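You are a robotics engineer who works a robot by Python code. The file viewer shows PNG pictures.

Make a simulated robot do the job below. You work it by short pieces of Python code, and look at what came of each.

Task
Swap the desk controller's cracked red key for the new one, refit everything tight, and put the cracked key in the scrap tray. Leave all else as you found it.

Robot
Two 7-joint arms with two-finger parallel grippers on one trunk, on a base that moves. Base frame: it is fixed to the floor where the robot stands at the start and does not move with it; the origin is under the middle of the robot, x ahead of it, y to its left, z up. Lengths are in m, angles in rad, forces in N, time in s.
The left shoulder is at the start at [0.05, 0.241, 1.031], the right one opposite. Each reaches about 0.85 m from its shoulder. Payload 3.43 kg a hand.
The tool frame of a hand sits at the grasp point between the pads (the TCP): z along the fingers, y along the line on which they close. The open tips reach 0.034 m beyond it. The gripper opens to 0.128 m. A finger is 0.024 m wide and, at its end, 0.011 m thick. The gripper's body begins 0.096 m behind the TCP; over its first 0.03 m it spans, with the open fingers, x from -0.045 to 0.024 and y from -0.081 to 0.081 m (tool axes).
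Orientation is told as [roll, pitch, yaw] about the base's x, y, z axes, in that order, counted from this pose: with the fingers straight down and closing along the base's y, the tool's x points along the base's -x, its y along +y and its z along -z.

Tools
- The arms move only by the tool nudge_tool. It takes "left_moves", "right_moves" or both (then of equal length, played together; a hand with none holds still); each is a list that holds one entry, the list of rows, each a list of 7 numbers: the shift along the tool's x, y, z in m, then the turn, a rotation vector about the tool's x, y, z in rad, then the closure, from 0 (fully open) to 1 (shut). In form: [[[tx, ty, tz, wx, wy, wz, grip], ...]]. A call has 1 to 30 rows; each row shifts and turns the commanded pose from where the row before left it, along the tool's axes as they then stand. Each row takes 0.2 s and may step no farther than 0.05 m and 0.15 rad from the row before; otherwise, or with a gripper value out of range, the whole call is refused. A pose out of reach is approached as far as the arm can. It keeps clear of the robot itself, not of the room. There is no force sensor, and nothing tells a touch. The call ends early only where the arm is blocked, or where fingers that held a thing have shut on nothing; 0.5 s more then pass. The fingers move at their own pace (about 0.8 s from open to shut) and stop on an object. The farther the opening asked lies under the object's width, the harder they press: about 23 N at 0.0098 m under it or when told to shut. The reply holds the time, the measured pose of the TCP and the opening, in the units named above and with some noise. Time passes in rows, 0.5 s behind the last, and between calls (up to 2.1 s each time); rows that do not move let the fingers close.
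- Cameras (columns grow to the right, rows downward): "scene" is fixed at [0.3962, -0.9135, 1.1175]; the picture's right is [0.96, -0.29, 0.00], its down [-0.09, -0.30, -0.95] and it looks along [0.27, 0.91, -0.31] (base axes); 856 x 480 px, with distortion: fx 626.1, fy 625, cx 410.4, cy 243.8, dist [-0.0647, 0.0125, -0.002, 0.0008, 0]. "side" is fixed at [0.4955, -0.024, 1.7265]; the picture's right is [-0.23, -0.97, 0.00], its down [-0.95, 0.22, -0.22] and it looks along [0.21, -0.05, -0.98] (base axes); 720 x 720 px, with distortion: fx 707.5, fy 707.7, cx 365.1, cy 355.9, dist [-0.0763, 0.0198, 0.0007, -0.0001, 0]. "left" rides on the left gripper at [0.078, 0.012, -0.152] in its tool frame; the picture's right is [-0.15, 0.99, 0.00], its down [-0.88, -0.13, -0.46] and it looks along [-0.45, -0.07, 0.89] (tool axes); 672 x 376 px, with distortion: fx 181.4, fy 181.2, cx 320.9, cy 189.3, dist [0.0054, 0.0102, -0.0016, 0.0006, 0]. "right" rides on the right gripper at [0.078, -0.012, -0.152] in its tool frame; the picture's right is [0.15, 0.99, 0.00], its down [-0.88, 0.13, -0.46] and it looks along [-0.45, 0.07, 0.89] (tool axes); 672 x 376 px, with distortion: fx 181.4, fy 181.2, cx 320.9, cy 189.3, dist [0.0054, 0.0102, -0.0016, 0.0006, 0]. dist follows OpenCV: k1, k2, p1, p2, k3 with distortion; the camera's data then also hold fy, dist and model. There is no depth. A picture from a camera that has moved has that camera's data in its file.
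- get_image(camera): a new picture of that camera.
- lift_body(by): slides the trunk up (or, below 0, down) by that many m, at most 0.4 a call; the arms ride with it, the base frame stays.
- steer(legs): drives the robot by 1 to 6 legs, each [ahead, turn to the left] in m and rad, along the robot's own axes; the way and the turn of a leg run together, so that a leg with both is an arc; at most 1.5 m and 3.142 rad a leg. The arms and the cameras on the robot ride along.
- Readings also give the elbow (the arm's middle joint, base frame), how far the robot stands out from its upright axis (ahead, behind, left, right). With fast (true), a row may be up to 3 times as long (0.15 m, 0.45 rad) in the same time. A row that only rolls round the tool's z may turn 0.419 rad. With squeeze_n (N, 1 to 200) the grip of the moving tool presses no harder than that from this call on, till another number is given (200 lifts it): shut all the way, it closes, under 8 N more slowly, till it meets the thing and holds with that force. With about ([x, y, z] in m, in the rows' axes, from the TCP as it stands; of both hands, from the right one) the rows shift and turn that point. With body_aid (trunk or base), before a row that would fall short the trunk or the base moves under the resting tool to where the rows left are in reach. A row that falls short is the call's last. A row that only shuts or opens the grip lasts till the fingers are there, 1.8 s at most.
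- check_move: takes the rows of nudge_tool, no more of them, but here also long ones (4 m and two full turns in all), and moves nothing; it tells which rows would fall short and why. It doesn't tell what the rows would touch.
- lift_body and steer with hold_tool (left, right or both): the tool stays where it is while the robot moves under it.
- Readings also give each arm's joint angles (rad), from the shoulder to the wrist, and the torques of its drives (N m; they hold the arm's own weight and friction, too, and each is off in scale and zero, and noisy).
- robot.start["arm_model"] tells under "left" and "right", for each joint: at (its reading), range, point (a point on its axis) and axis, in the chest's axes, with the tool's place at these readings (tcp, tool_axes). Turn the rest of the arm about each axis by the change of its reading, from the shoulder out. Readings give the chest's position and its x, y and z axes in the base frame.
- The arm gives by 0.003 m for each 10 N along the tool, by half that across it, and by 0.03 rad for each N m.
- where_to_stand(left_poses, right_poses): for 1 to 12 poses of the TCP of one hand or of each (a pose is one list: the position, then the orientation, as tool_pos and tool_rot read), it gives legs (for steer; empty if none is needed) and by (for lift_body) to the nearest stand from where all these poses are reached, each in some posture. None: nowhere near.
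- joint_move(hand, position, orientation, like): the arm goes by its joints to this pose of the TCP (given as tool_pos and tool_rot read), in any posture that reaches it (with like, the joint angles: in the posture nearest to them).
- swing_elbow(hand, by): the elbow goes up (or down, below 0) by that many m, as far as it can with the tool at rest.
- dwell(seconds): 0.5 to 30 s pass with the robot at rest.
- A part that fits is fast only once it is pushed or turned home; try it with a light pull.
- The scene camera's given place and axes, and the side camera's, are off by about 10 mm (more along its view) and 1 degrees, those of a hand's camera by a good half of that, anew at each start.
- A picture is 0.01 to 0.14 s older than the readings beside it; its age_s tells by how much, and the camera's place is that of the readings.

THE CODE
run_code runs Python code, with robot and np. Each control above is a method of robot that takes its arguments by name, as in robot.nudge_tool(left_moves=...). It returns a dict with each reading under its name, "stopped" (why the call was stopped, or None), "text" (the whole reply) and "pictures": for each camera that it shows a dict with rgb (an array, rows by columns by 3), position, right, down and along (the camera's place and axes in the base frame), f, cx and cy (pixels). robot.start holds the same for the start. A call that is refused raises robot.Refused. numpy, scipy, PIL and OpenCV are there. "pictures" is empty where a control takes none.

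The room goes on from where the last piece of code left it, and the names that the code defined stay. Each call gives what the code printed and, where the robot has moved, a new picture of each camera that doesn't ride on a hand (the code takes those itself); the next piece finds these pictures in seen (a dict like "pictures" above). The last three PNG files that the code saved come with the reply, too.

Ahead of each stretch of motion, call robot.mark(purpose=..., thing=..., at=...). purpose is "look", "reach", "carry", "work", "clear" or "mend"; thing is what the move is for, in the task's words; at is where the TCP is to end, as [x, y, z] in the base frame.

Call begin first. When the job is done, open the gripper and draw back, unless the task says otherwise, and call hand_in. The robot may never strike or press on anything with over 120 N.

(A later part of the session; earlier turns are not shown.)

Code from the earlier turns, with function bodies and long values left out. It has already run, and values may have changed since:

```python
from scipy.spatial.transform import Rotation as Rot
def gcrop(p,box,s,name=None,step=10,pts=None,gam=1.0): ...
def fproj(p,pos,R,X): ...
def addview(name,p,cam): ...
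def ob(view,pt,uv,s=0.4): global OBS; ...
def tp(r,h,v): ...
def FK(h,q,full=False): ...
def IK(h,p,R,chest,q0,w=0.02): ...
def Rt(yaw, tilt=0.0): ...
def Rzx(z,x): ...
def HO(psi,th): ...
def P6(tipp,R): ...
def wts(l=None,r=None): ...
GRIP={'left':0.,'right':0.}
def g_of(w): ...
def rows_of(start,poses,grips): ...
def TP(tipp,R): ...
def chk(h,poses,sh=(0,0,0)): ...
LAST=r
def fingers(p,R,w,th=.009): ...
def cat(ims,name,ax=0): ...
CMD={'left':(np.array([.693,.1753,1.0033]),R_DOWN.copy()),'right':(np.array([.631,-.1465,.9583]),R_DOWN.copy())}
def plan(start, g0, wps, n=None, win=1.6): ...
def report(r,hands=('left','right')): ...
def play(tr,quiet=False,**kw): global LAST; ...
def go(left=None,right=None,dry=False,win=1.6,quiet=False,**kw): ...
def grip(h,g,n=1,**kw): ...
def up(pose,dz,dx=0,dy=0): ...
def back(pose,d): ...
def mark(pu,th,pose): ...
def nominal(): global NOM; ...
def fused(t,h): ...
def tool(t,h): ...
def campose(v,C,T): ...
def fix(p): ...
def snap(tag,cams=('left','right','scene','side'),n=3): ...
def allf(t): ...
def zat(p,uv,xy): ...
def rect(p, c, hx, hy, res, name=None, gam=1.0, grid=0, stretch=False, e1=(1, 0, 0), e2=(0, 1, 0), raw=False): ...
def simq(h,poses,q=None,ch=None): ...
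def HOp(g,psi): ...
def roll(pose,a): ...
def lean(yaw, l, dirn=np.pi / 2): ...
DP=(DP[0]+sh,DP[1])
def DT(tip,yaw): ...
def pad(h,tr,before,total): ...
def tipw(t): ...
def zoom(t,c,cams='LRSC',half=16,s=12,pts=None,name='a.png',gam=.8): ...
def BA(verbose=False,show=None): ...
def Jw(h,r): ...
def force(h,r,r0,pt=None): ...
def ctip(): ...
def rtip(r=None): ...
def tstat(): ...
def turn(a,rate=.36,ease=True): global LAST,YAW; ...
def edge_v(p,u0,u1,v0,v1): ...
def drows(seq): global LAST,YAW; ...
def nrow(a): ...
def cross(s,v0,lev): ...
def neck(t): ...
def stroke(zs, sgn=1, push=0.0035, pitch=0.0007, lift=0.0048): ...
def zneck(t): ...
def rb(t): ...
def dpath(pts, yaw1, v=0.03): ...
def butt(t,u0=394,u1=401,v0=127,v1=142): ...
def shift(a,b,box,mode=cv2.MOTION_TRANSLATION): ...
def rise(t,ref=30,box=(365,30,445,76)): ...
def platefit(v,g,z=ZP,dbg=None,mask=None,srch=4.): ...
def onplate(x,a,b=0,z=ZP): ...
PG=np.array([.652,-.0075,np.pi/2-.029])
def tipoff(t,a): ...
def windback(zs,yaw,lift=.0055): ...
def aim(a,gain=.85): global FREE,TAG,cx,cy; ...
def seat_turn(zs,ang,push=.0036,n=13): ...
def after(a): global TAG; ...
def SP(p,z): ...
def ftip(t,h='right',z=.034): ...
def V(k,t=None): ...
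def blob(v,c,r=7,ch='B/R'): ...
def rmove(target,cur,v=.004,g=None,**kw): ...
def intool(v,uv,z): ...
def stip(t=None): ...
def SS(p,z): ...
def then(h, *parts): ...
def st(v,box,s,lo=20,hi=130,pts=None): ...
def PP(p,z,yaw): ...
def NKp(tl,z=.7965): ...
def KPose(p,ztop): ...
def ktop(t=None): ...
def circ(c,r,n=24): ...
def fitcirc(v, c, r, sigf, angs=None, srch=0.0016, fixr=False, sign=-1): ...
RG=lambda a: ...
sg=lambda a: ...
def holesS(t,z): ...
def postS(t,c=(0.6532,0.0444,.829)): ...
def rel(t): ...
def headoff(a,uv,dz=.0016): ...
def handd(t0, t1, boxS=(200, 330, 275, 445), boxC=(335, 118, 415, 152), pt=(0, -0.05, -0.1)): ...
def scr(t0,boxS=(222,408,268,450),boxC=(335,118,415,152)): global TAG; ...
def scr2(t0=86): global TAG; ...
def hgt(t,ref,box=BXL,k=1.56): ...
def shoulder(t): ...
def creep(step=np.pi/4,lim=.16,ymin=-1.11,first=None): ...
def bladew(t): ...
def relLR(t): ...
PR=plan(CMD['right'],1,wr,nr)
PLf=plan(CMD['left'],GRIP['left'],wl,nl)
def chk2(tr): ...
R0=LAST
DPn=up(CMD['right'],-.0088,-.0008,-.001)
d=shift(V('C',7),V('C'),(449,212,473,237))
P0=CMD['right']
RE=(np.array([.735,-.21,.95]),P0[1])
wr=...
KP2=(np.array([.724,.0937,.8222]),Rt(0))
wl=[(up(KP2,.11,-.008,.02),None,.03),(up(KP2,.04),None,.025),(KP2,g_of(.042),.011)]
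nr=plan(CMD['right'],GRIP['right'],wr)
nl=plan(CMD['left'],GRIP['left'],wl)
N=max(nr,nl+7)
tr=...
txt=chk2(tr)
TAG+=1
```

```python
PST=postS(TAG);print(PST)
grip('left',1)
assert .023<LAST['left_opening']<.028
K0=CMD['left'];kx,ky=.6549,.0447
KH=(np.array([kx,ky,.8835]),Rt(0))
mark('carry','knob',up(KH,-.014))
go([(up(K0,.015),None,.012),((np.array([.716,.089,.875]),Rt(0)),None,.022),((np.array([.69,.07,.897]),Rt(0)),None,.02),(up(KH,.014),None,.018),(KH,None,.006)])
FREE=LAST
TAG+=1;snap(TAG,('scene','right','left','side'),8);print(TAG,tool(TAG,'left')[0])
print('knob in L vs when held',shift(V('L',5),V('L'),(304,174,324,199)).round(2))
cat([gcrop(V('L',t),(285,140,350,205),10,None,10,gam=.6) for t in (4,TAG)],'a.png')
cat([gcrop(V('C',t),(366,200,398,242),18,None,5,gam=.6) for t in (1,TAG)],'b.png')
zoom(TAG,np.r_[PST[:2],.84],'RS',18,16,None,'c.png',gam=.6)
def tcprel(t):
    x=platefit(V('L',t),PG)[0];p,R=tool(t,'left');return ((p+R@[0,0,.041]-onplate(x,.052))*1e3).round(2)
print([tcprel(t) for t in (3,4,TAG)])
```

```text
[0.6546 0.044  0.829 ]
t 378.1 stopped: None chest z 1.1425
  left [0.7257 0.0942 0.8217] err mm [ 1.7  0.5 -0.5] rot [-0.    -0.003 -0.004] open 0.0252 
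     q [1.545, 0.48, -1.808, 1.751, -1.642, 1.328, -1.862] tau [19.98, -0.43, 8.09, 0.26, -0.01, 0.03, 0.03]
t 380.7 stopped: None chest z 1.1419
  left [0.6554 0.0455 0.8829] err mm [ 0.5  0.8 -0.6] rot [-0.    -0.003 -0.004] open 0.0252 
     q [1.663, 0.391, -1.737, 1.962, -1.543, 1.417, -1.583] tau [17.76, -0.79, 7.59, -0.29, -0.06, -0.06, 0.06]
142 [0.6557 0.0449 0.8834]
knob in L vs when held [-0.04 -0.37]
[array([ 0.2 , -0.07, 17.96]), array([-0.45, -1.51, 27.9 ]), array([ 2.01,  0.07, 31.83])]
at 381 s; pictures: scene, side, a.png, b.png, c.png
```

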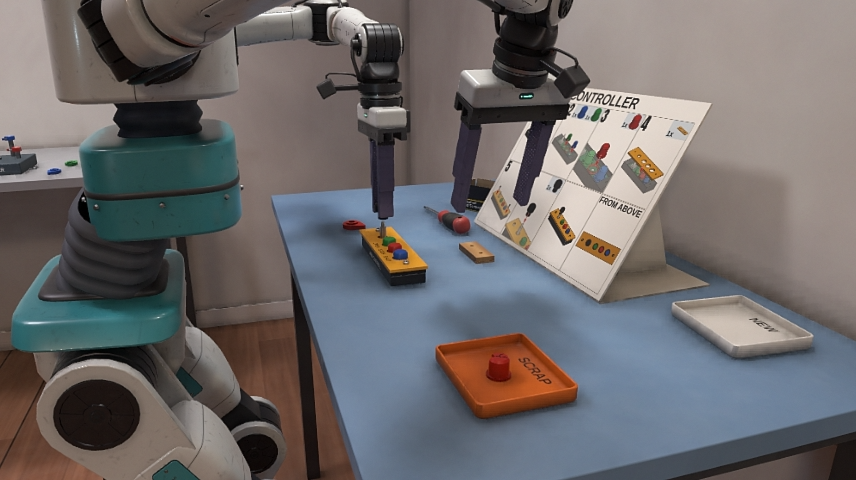

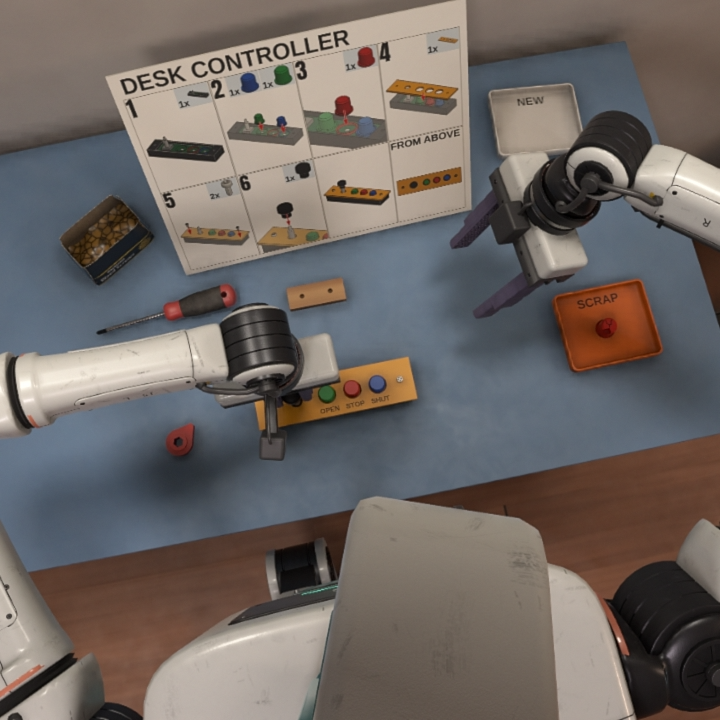

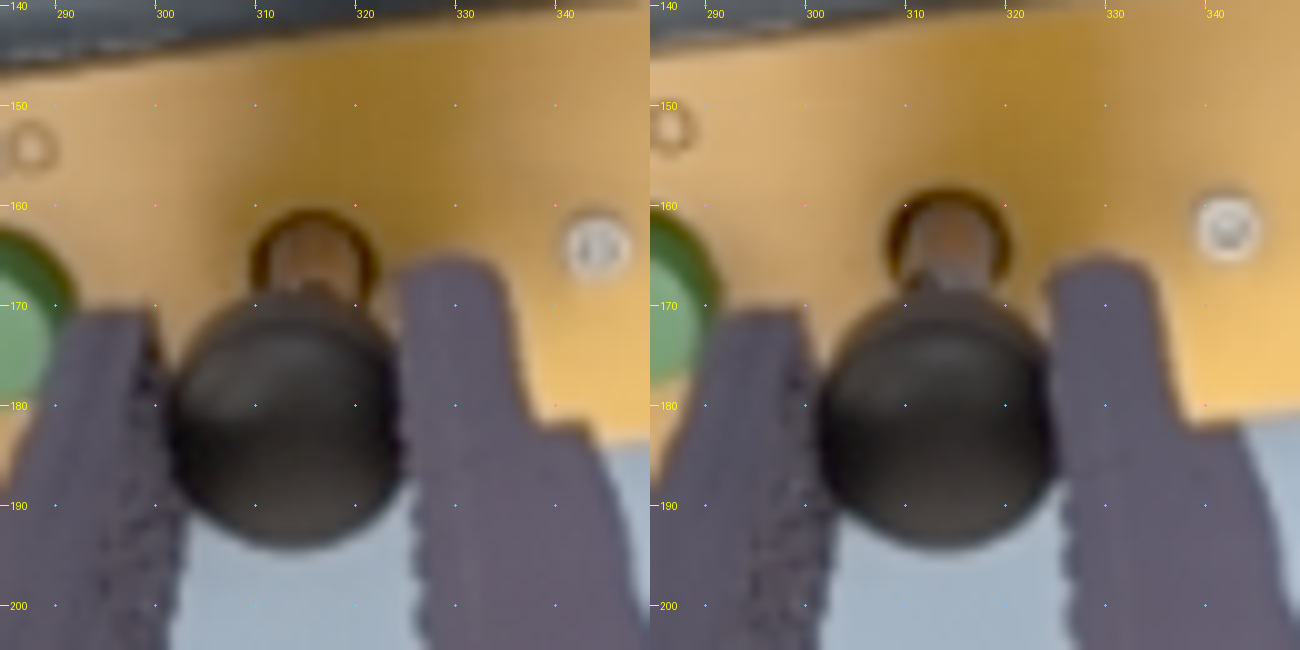

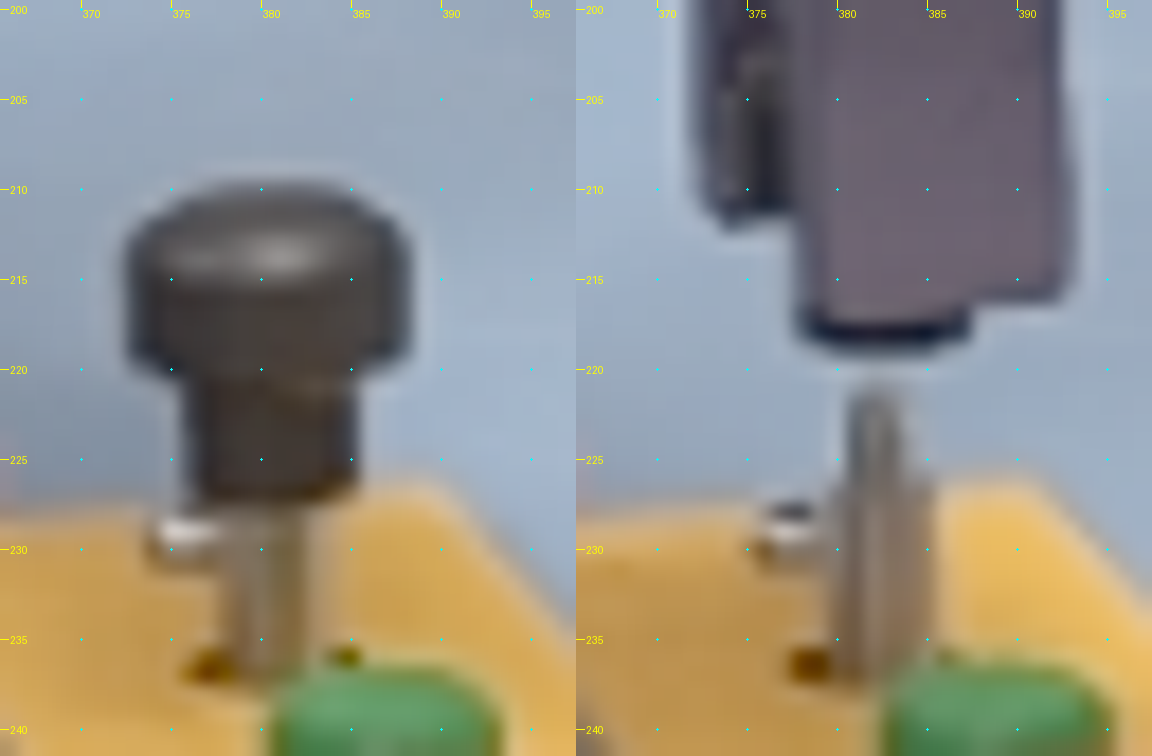

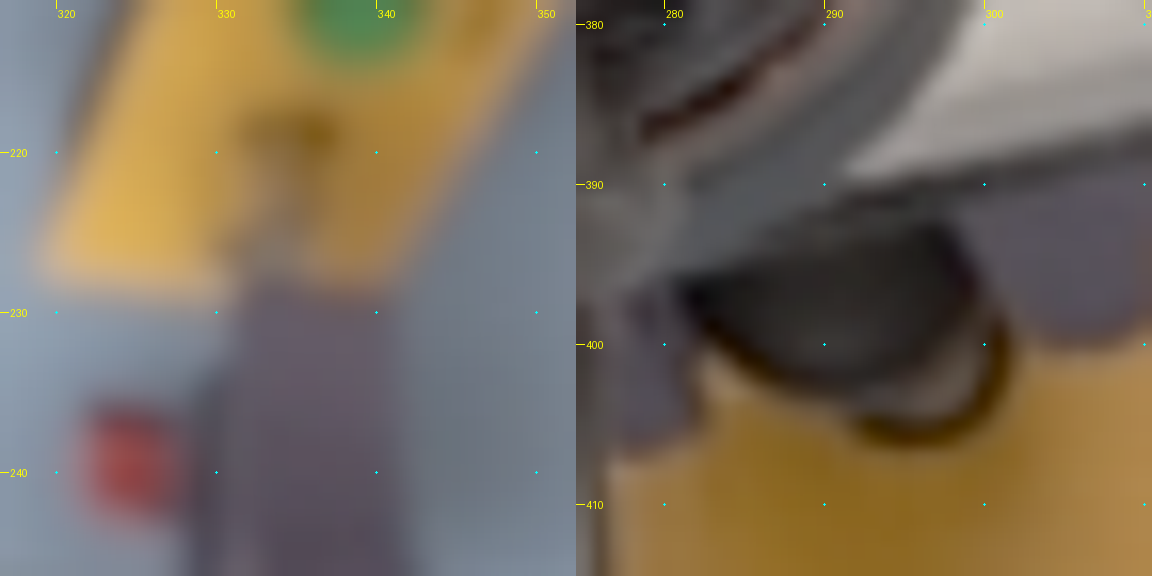

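```python
kx-=.0003
def kmove(z,v=.003):
    global TAG
    go([((np.array([kx,ky,z]),Rt(0)),None,v)],win=1,quiet=True)
    F=force('left',LAST,FREE,(0,0,.03));TAG+=1;snap(TAG,('scene','left','side'),5)
    print(TAG,'cmd z',z,'tcp',tool(TAG,'left')[0],'F',F.round(1),'open',LAST['left_opening'],'hand down mm',(shift(V('C',142),V('C'),(355,105,412,142))*1.55).round(2),
          'knob in hand',shift(V('L',142),V('L'),(304,174,324,190)).round(2),'far end',shift(V('C',142),V('C'),(354,231,372,252)).round(2),'near end',shift(V('C',142),V('C'),(384,255,430,290)).round(2))
    return F
mark('work','knob (press it home on the post)',(np.array([kx,ky,.8697]),Rt(0)))
F=kmove(.8765)
if F[2]<5: F=kmove(.8685)
cat([gcrop(V('C',t),(366,200,398,242),14,None,5,gam=.6) for t in (1,TAG-1,TAG)],'b.png')
```

```text
143 cmd z 0.8765 tcp [0.6564 0.0452 0.8758] F [ 0.  -0.3  0.2] open 0.0252 hand down mm [-0.35  8.24] knob in hand [-0.06  0.1 ] far end [-0.02  0.08] near end [ 0.02 -0.01]
Traceback (most recent call last):
  File "code136", line 11, in <module>
    if F[2]<5: F=kmove(.8685)
                 ~~~~~^^^^^^^
  File "code136", line 6, in kmove
    print(TAG,'cmd z',z,'tcp',tool(TAG,'left')[0],'F',F.round(1),'open',LAST['left_opening'],'hand down mm',(shift(V('C',142),V('C'),(355,105,412,142))*1.55).round(2),
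                                                                                                             ~~~~~^^^^^^^^^^^^^^^^^^^^^^^^^^^^^^^^^^^^^
  File "code45", line 5, in shift
    c,W=cv2.findTransformECC(g(a)[box[1]:box[3],box[0]:box[2]].copy(),g(b),W,mode,(3,200,1e-7),None,3)
        ~~~~~~~~~~~~~~~~~~~~^^^^^^^^^^^^^^^^^^^^^^^^^^^^^^^^^^^^^^^^^^^^^^^^^^^^^^^^^^^^^^^^^^^^^^^^^^
cv2.error: OpenCV(4.12.0) /io/opencv/modules/video/src/ecc.cpp:589: error: (-7:Iterations do not converge) The algorithm stopped before its convergence. The correlation is going to be minimized. Images may be uncorrelated or non-overlapped in function 'findTransformECC'
at 383 s; pictures: scene, side
```

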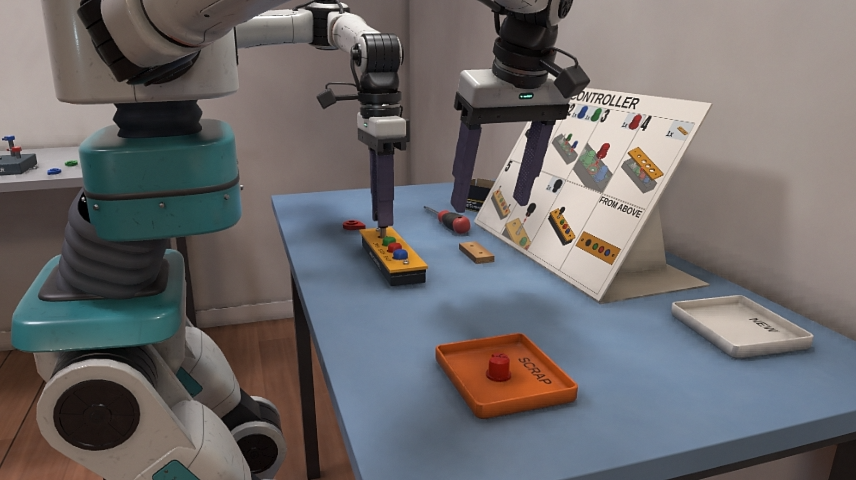

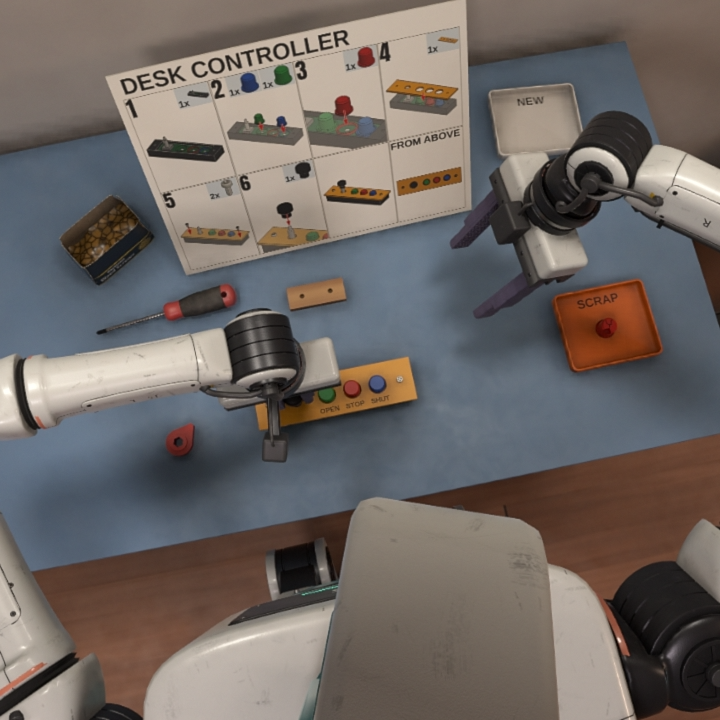

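```python
def sh(k,a,b,box):
    try: return shift(V(k,a),V(k,b),box).round(2)
    except Exception: return np.array([np.nan,np.nan])
def kstat():
    F=force('left',LAST,FREE,(0,0,.03))
    print(TAG,'cmd z',CMD['left'][0][2],'tcp',tool(TAG,'left')[0],'F',F.round(1),'open',LAST['left_opening'],'hand vs 144 mm',(sh('C',144,TAG,(355,114,412,151))*1.55).round(2),
          'knob in hand',sh('L',142,TAG,(304,174,324,190)),'far end',sh('C',142,TAG,(354,231,372,252)),'near end',sh('C',142,TAG,(384,255,430,290)))
    return F
def kmove(z,v=.003):
    global TAG
    go([((np.array([kx,ky,z]),Rt(0)),None,v)],win=1,quiet=True);TAG+=1;snap(TAG,('scene','left','side'),5);return kstat()
kstat();print(sh('C',143,144,(355,110,412,147))*1.55)
cat([gcrop(V('C',t),(366,200,398,242),14,None,5,gam=.6) for t in (1,TAG-1,TAG)],'b.png')
print(V('C',1)['rgb'][224:231,378:384,0]);print(V('C')['rgb'][224:231,380:386,0])
```

```text
144 cmd z 0.8685 tcp [0.6548 0.0442 0.8689] F [-0.5 -2.   2.7] open 0.0252 hand vs 144 mm [-0.03 -0.02] knob in hand [-0.35  0.19] far end [-0.01  0.07] near end [ 0.   -0.03]
[0.    6.913]
[[ 22  26  27  26  26  25]
 [ 21  25  28  26  27  27]
 [ 23  26  28  27  26  27]
 [ 22  25  28  25  26  29]
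 [ 59  58  55  51  62  97]
 [ 94  80  81  72  74 121]
 [ 80  80  75  65  74 120]]
[[ 57  62  61  61  61  61]
 [ 55  59  59  61  60  59]
 [ 37  42  39  37  35  35]
 [ 18  14  11  10  13  29]
 [ 68  40  52  52  65  86]
 [ 71  53  74  73  87 100]
 [ 72  53  73  74  86 100]]
at 383 s; pictures: b.png
```

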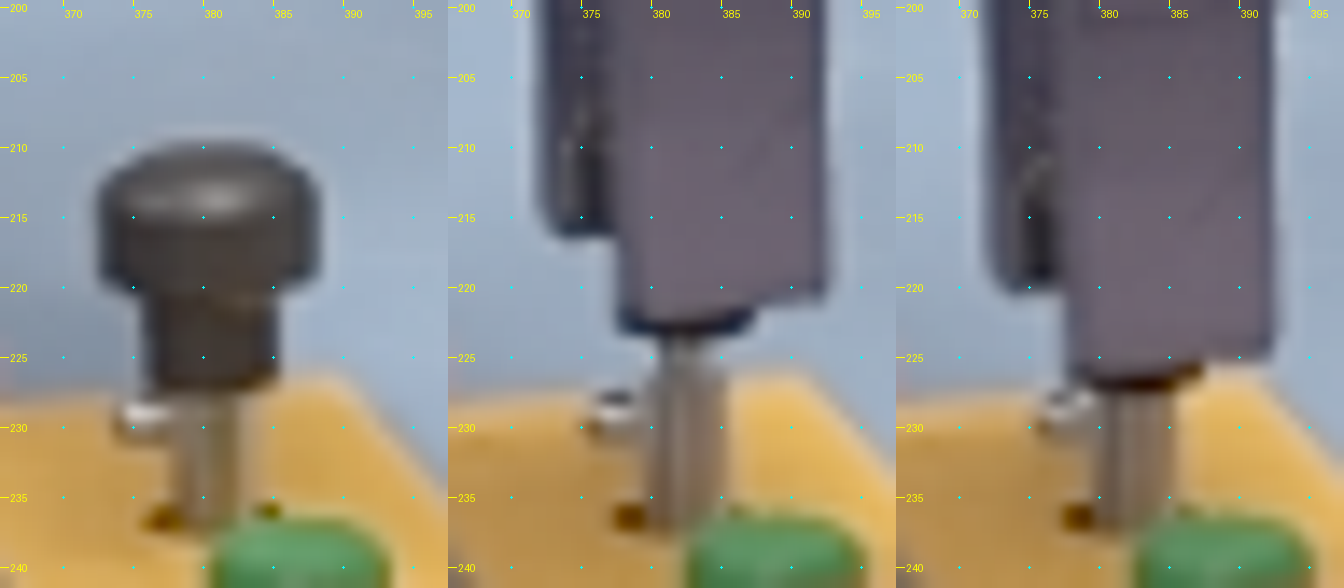

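```python
ky-=.0002
F=kmove(.861)
cat([gcrop(V('C',t),(366,200,398,242),14,None,5,gam=.6) for t in (1,TAG-1,TAG)],'b.png')
print(V('C')['rgb'][224:231,380:386,0])
```

```text
145 cmd z 0.861 tcp [0.6547 0.0436 0.869 ] F [-1.7  3.6 26.8] open 0.0252 hand vs 144 mm [-0.39 -0.05] knob in hand [-0.32  0.2 ] far end [0.   0.11] near end [-0.01 -0.04]
[[ 57  61  60  60  61  61]
 [ 55  58  58  59  60  59]
 [ 37  43  41  37  35  34]
 [ 18  14  15  10  12  22]
 [ 67  42  52  52  65  82]
 [ 71  56  76  74  86 101]
 [ 72  54  73  74  86 100]]
at 384 s; pictures: scene, side, b.png
```

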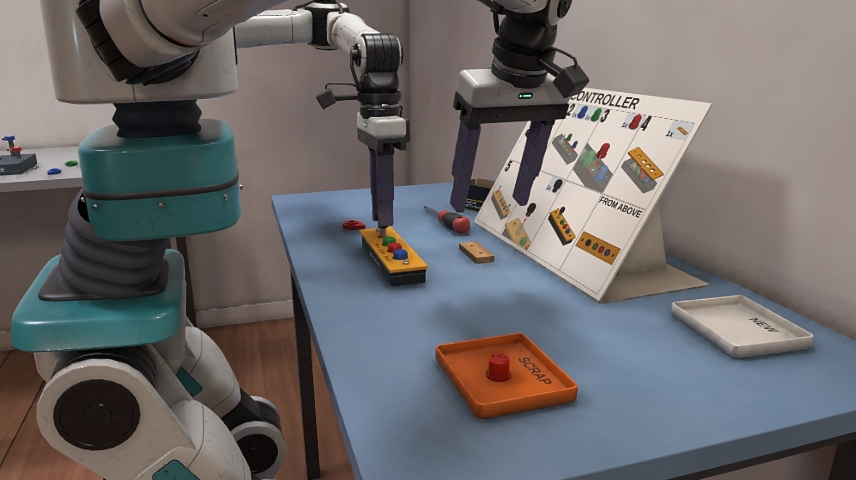

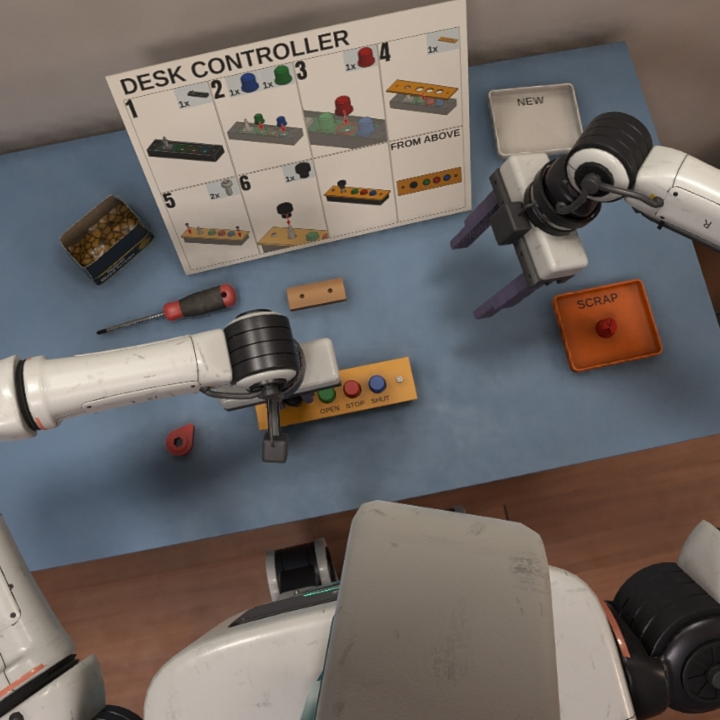

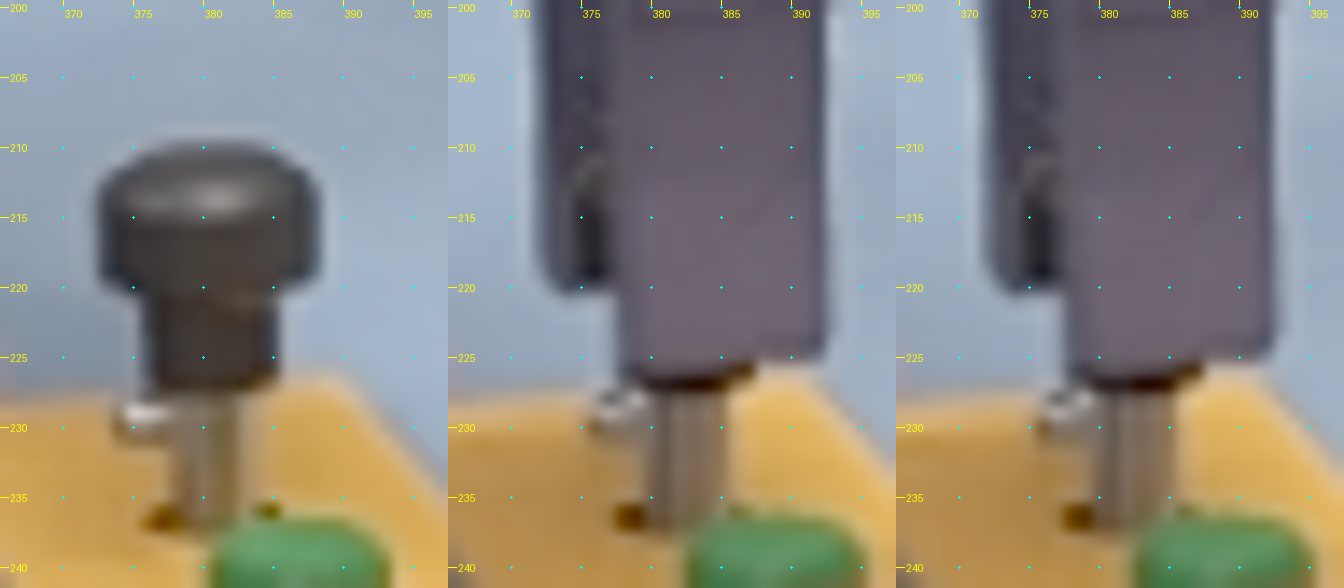

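```python
mark('work','knob (light pull to check it holds)',(np.array([kx,ky,.8722]),Rt(0)))
F=kmove(.8722,.004)
cat([gcrop(V('C',t),(350,195,435,295),8,None,10,gam=.6) for t in (TAG-1,TAG)],'b.png')
cat([gcrop(V('C',t),(366,200,398,242),14,None,5,gam=.6) for t in (1,TAG-1,TAG)],'a.png')
```

```text
146 cmd z 0.8722 tcp [0.6537 0.0438 0.8688] F [ 1.5 -1.5 -4. ] open 0.0252 hand vs 144 mm [-0.74 -0.03] knob in hand [-0.35  0.24] far end [-0.18  0.11] near end [-0.05 -0.08]
at 385 s; pictures: scene, side, b.png, a.png
```

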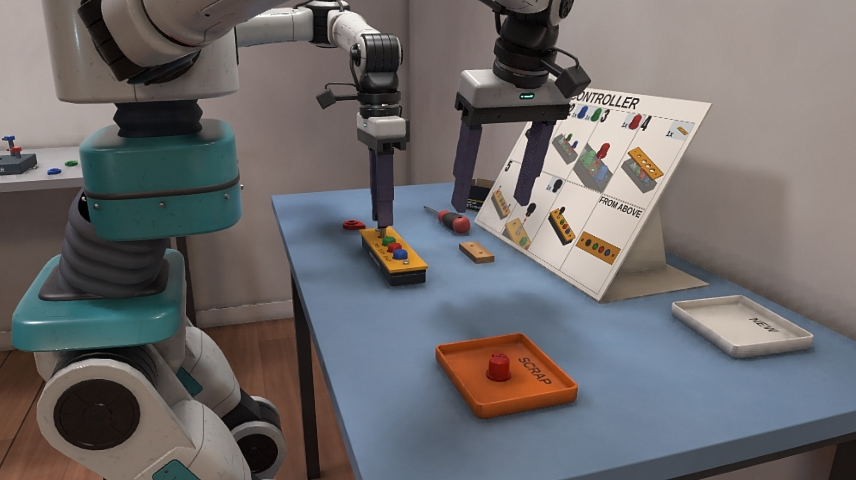

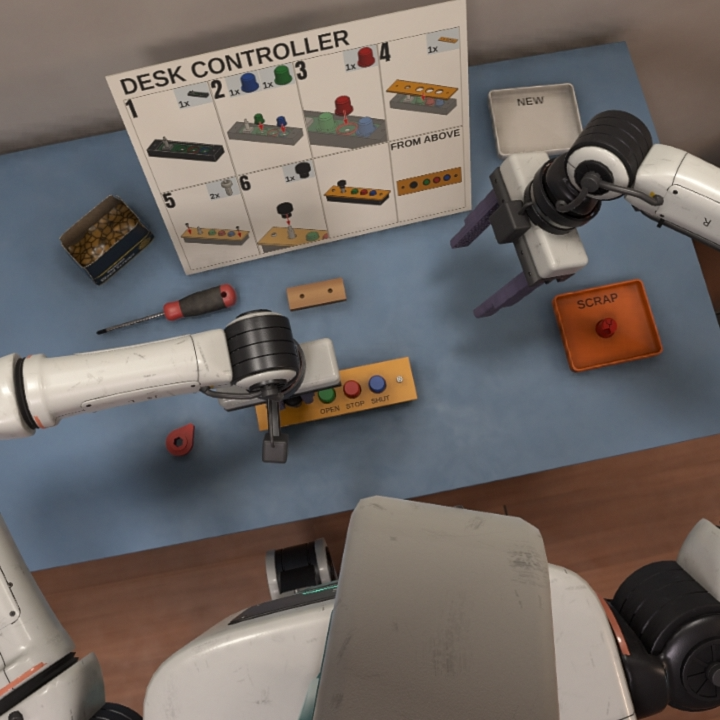

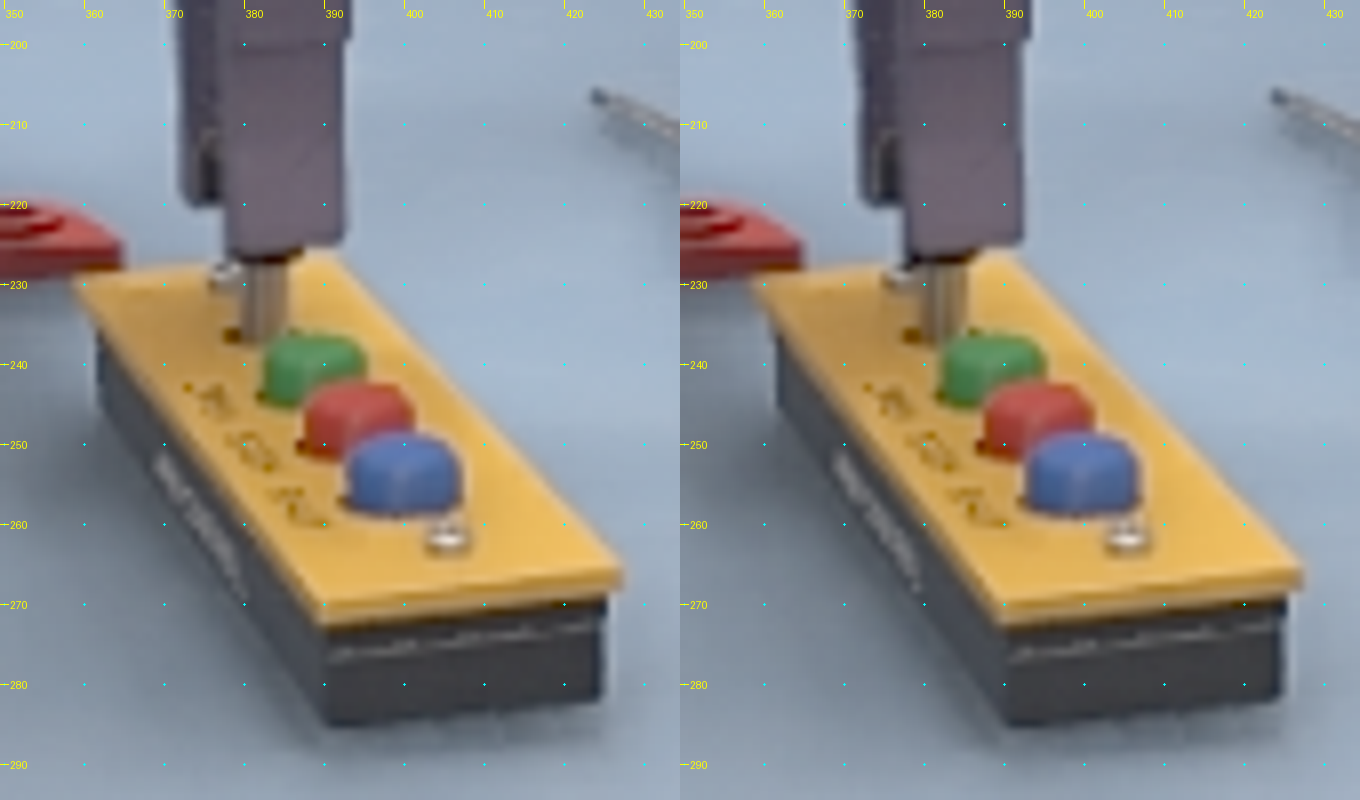

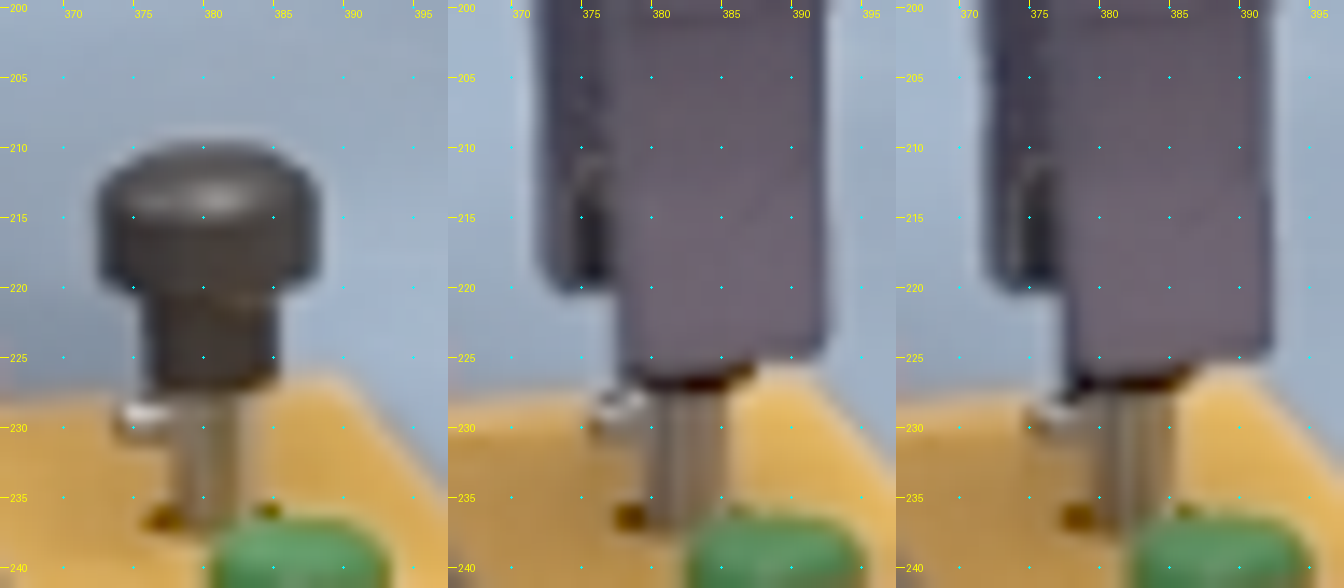

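```python
F=kmove(.8742,.004)
cat([gcrop(V('C',t),(350,195,435,295),8,None,10,gam=.6) for t in (TAG-1,TAG)],'b.png')
cat([gcrop(V('C',t),(366,200,398,242),14,None,5,gam=.6) for t in (1,TAG-1,TAG)],'a.png')
```

```text
147 cmd z 0.8742 tcp [0.6556 0.0446 0.8712] F [ 0.   0.5 -7.5] open 0.0252 hand vs 144 mm [ 0.22 -2.37] knob in hand [-0.29  0.15] far end [ 0.05 -0.79] near end [-0.44 -0.63]
at 386 s; pictures: scene, side, b.png, a.png
```

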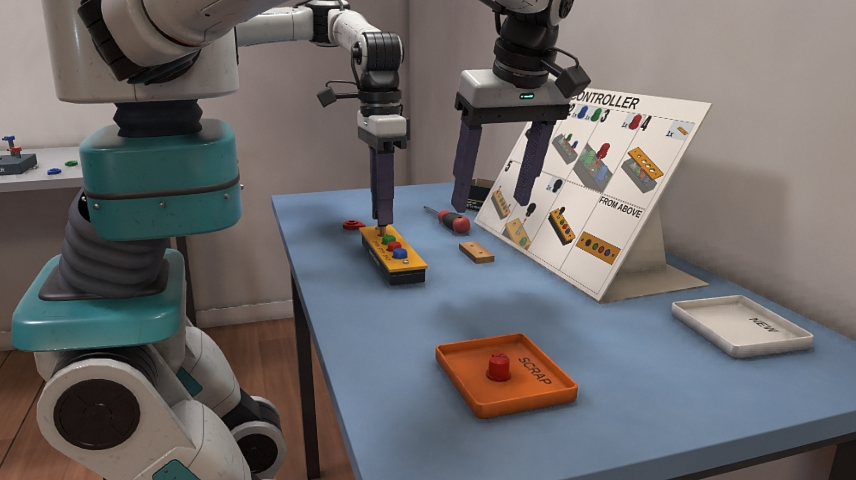

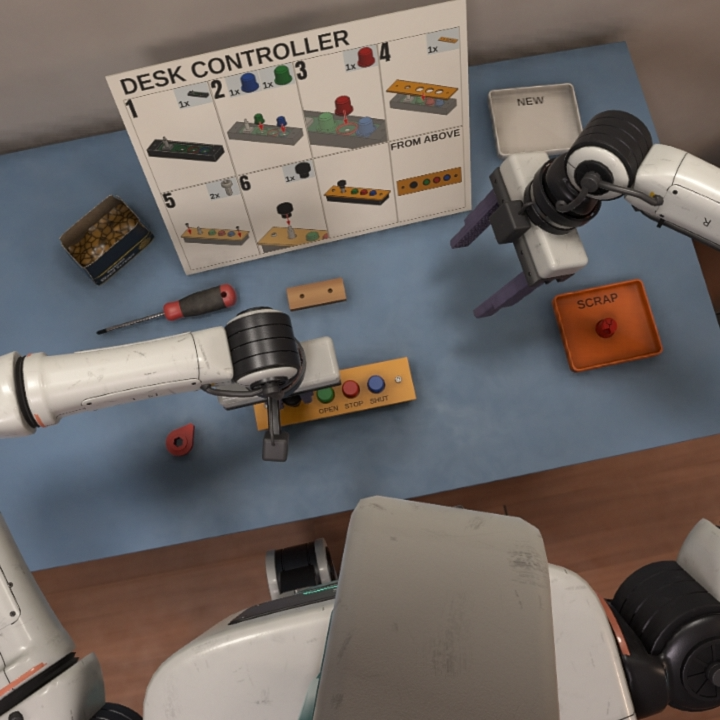

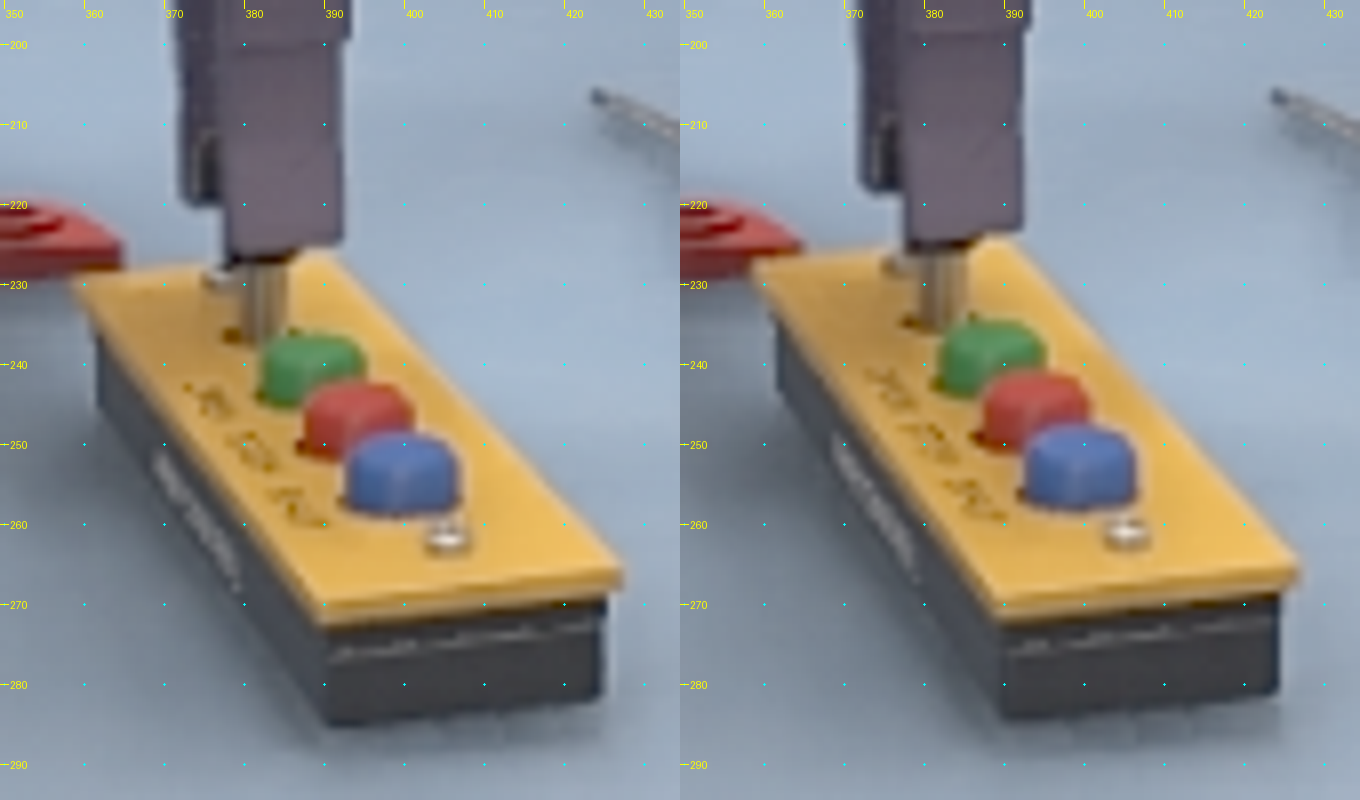

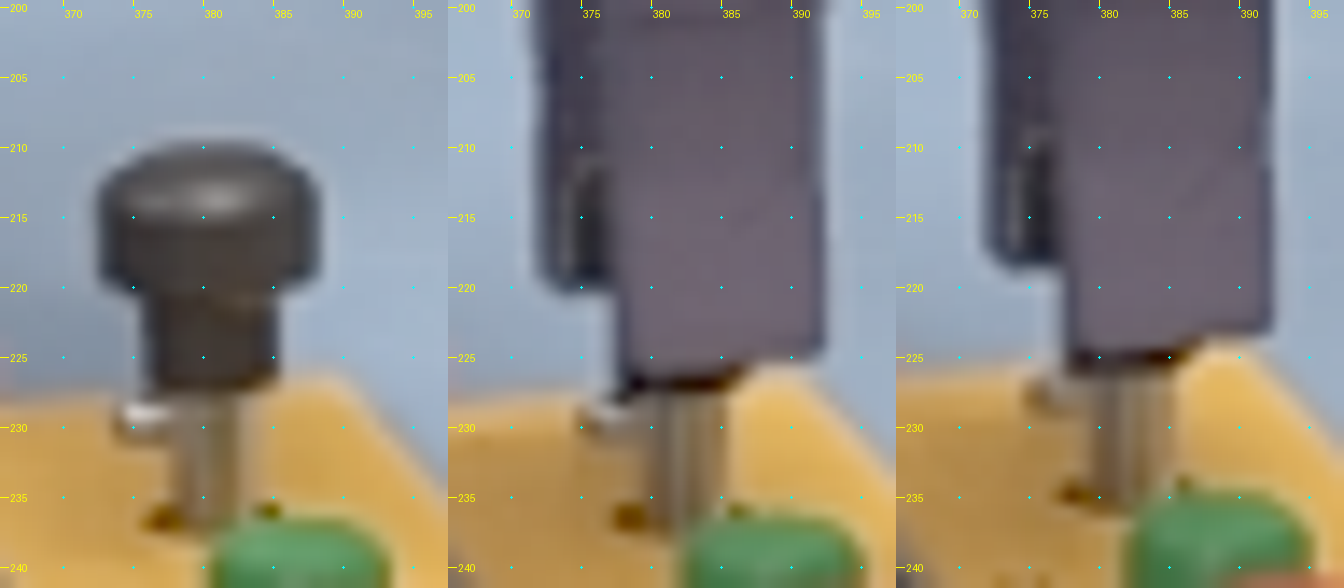

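```python
mark('work','knob (set the controller down again)',(np.array([kx,ky,.869]),Rt(0)))
F=kmove(.8675,.003)
K0=CMD['left'];LE=(np.array([.62,.24,1.0]),Rt(0))
mark('clear','knob',LE)
play(then('left',('grip',g_of(.046),1)),quiet=True)
go([(up(K0,.02),None,.01),(up(K0,.06,0,.006),g_of(.07),.022),(LE,g_of(.08),.035)])
TAG+=1;snap(TAG,('scene','left','side','right'),6)
cat([gcrop(V('C',t),(345,195,440,295),7,None,10,gam=.7) for t in (0,TAG)],'a.png')
cat([gcrop(V('S',t),(40,60,690,480),1.6,None,0) for t in (0,TAG)],'b.png',1)
cat([gcrop(V('S',t),(240,345,430,440),6,None,0) for t in (0,TAG)],'c.png',1)
print('knob',sh('C',0,TAG,(369,206,392,226)),'body',sh('C',0,TAG,(384,262,430,290)))
for nm,b in dict(driver=(92,280,240,340),block=(282,272,350,314),cam=(160,418,200,462),box=(55,192,158,288),manual=(160,190,470,270),newtray=(486,80,520,160),scrap=(550,275,590,375)).items(): print(nm,sh('S',0,TAG,b))
```

```text
148 cmd z 0.8675 tcp [0.655  0.0461 0.869 ] F [-0.5  1.8  6.4] open 0.0252 hand vs 144 mm [-1.21 -0.25] knob in hand [-0.32  0.18] far end [-0.42 -0.16] near end [-0.35 -0.37]
t 390.6 stopped: None chest z 1.1429
  left [0.6229 0.2404 0.9991] err mm [ 2.9  0.4 -0.9] rot [-0.004 -0.001 -0.004] open 0.0783 
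     q [1.892, 1.098, -1.58, 2.257, -1.281, 1.686, -1.97] tau [13.24, -2.69, 6.21, -1.18, 0.14, 0.13, 0.09]
knob [ 1.34 -0.45] body [ 2.05 -0.62]
driver [ 0.97 -0.28]
block [-0.02 -0.01]
cam [-0.28  0.56]
box [-0.01  0.08]
manual [-0.02 -0.02]
newtray [-0.02 -0.34]
scrap [-1.44  0.69]
at 391 s; pictures: scene, side, a.png, b.png, c.png
```

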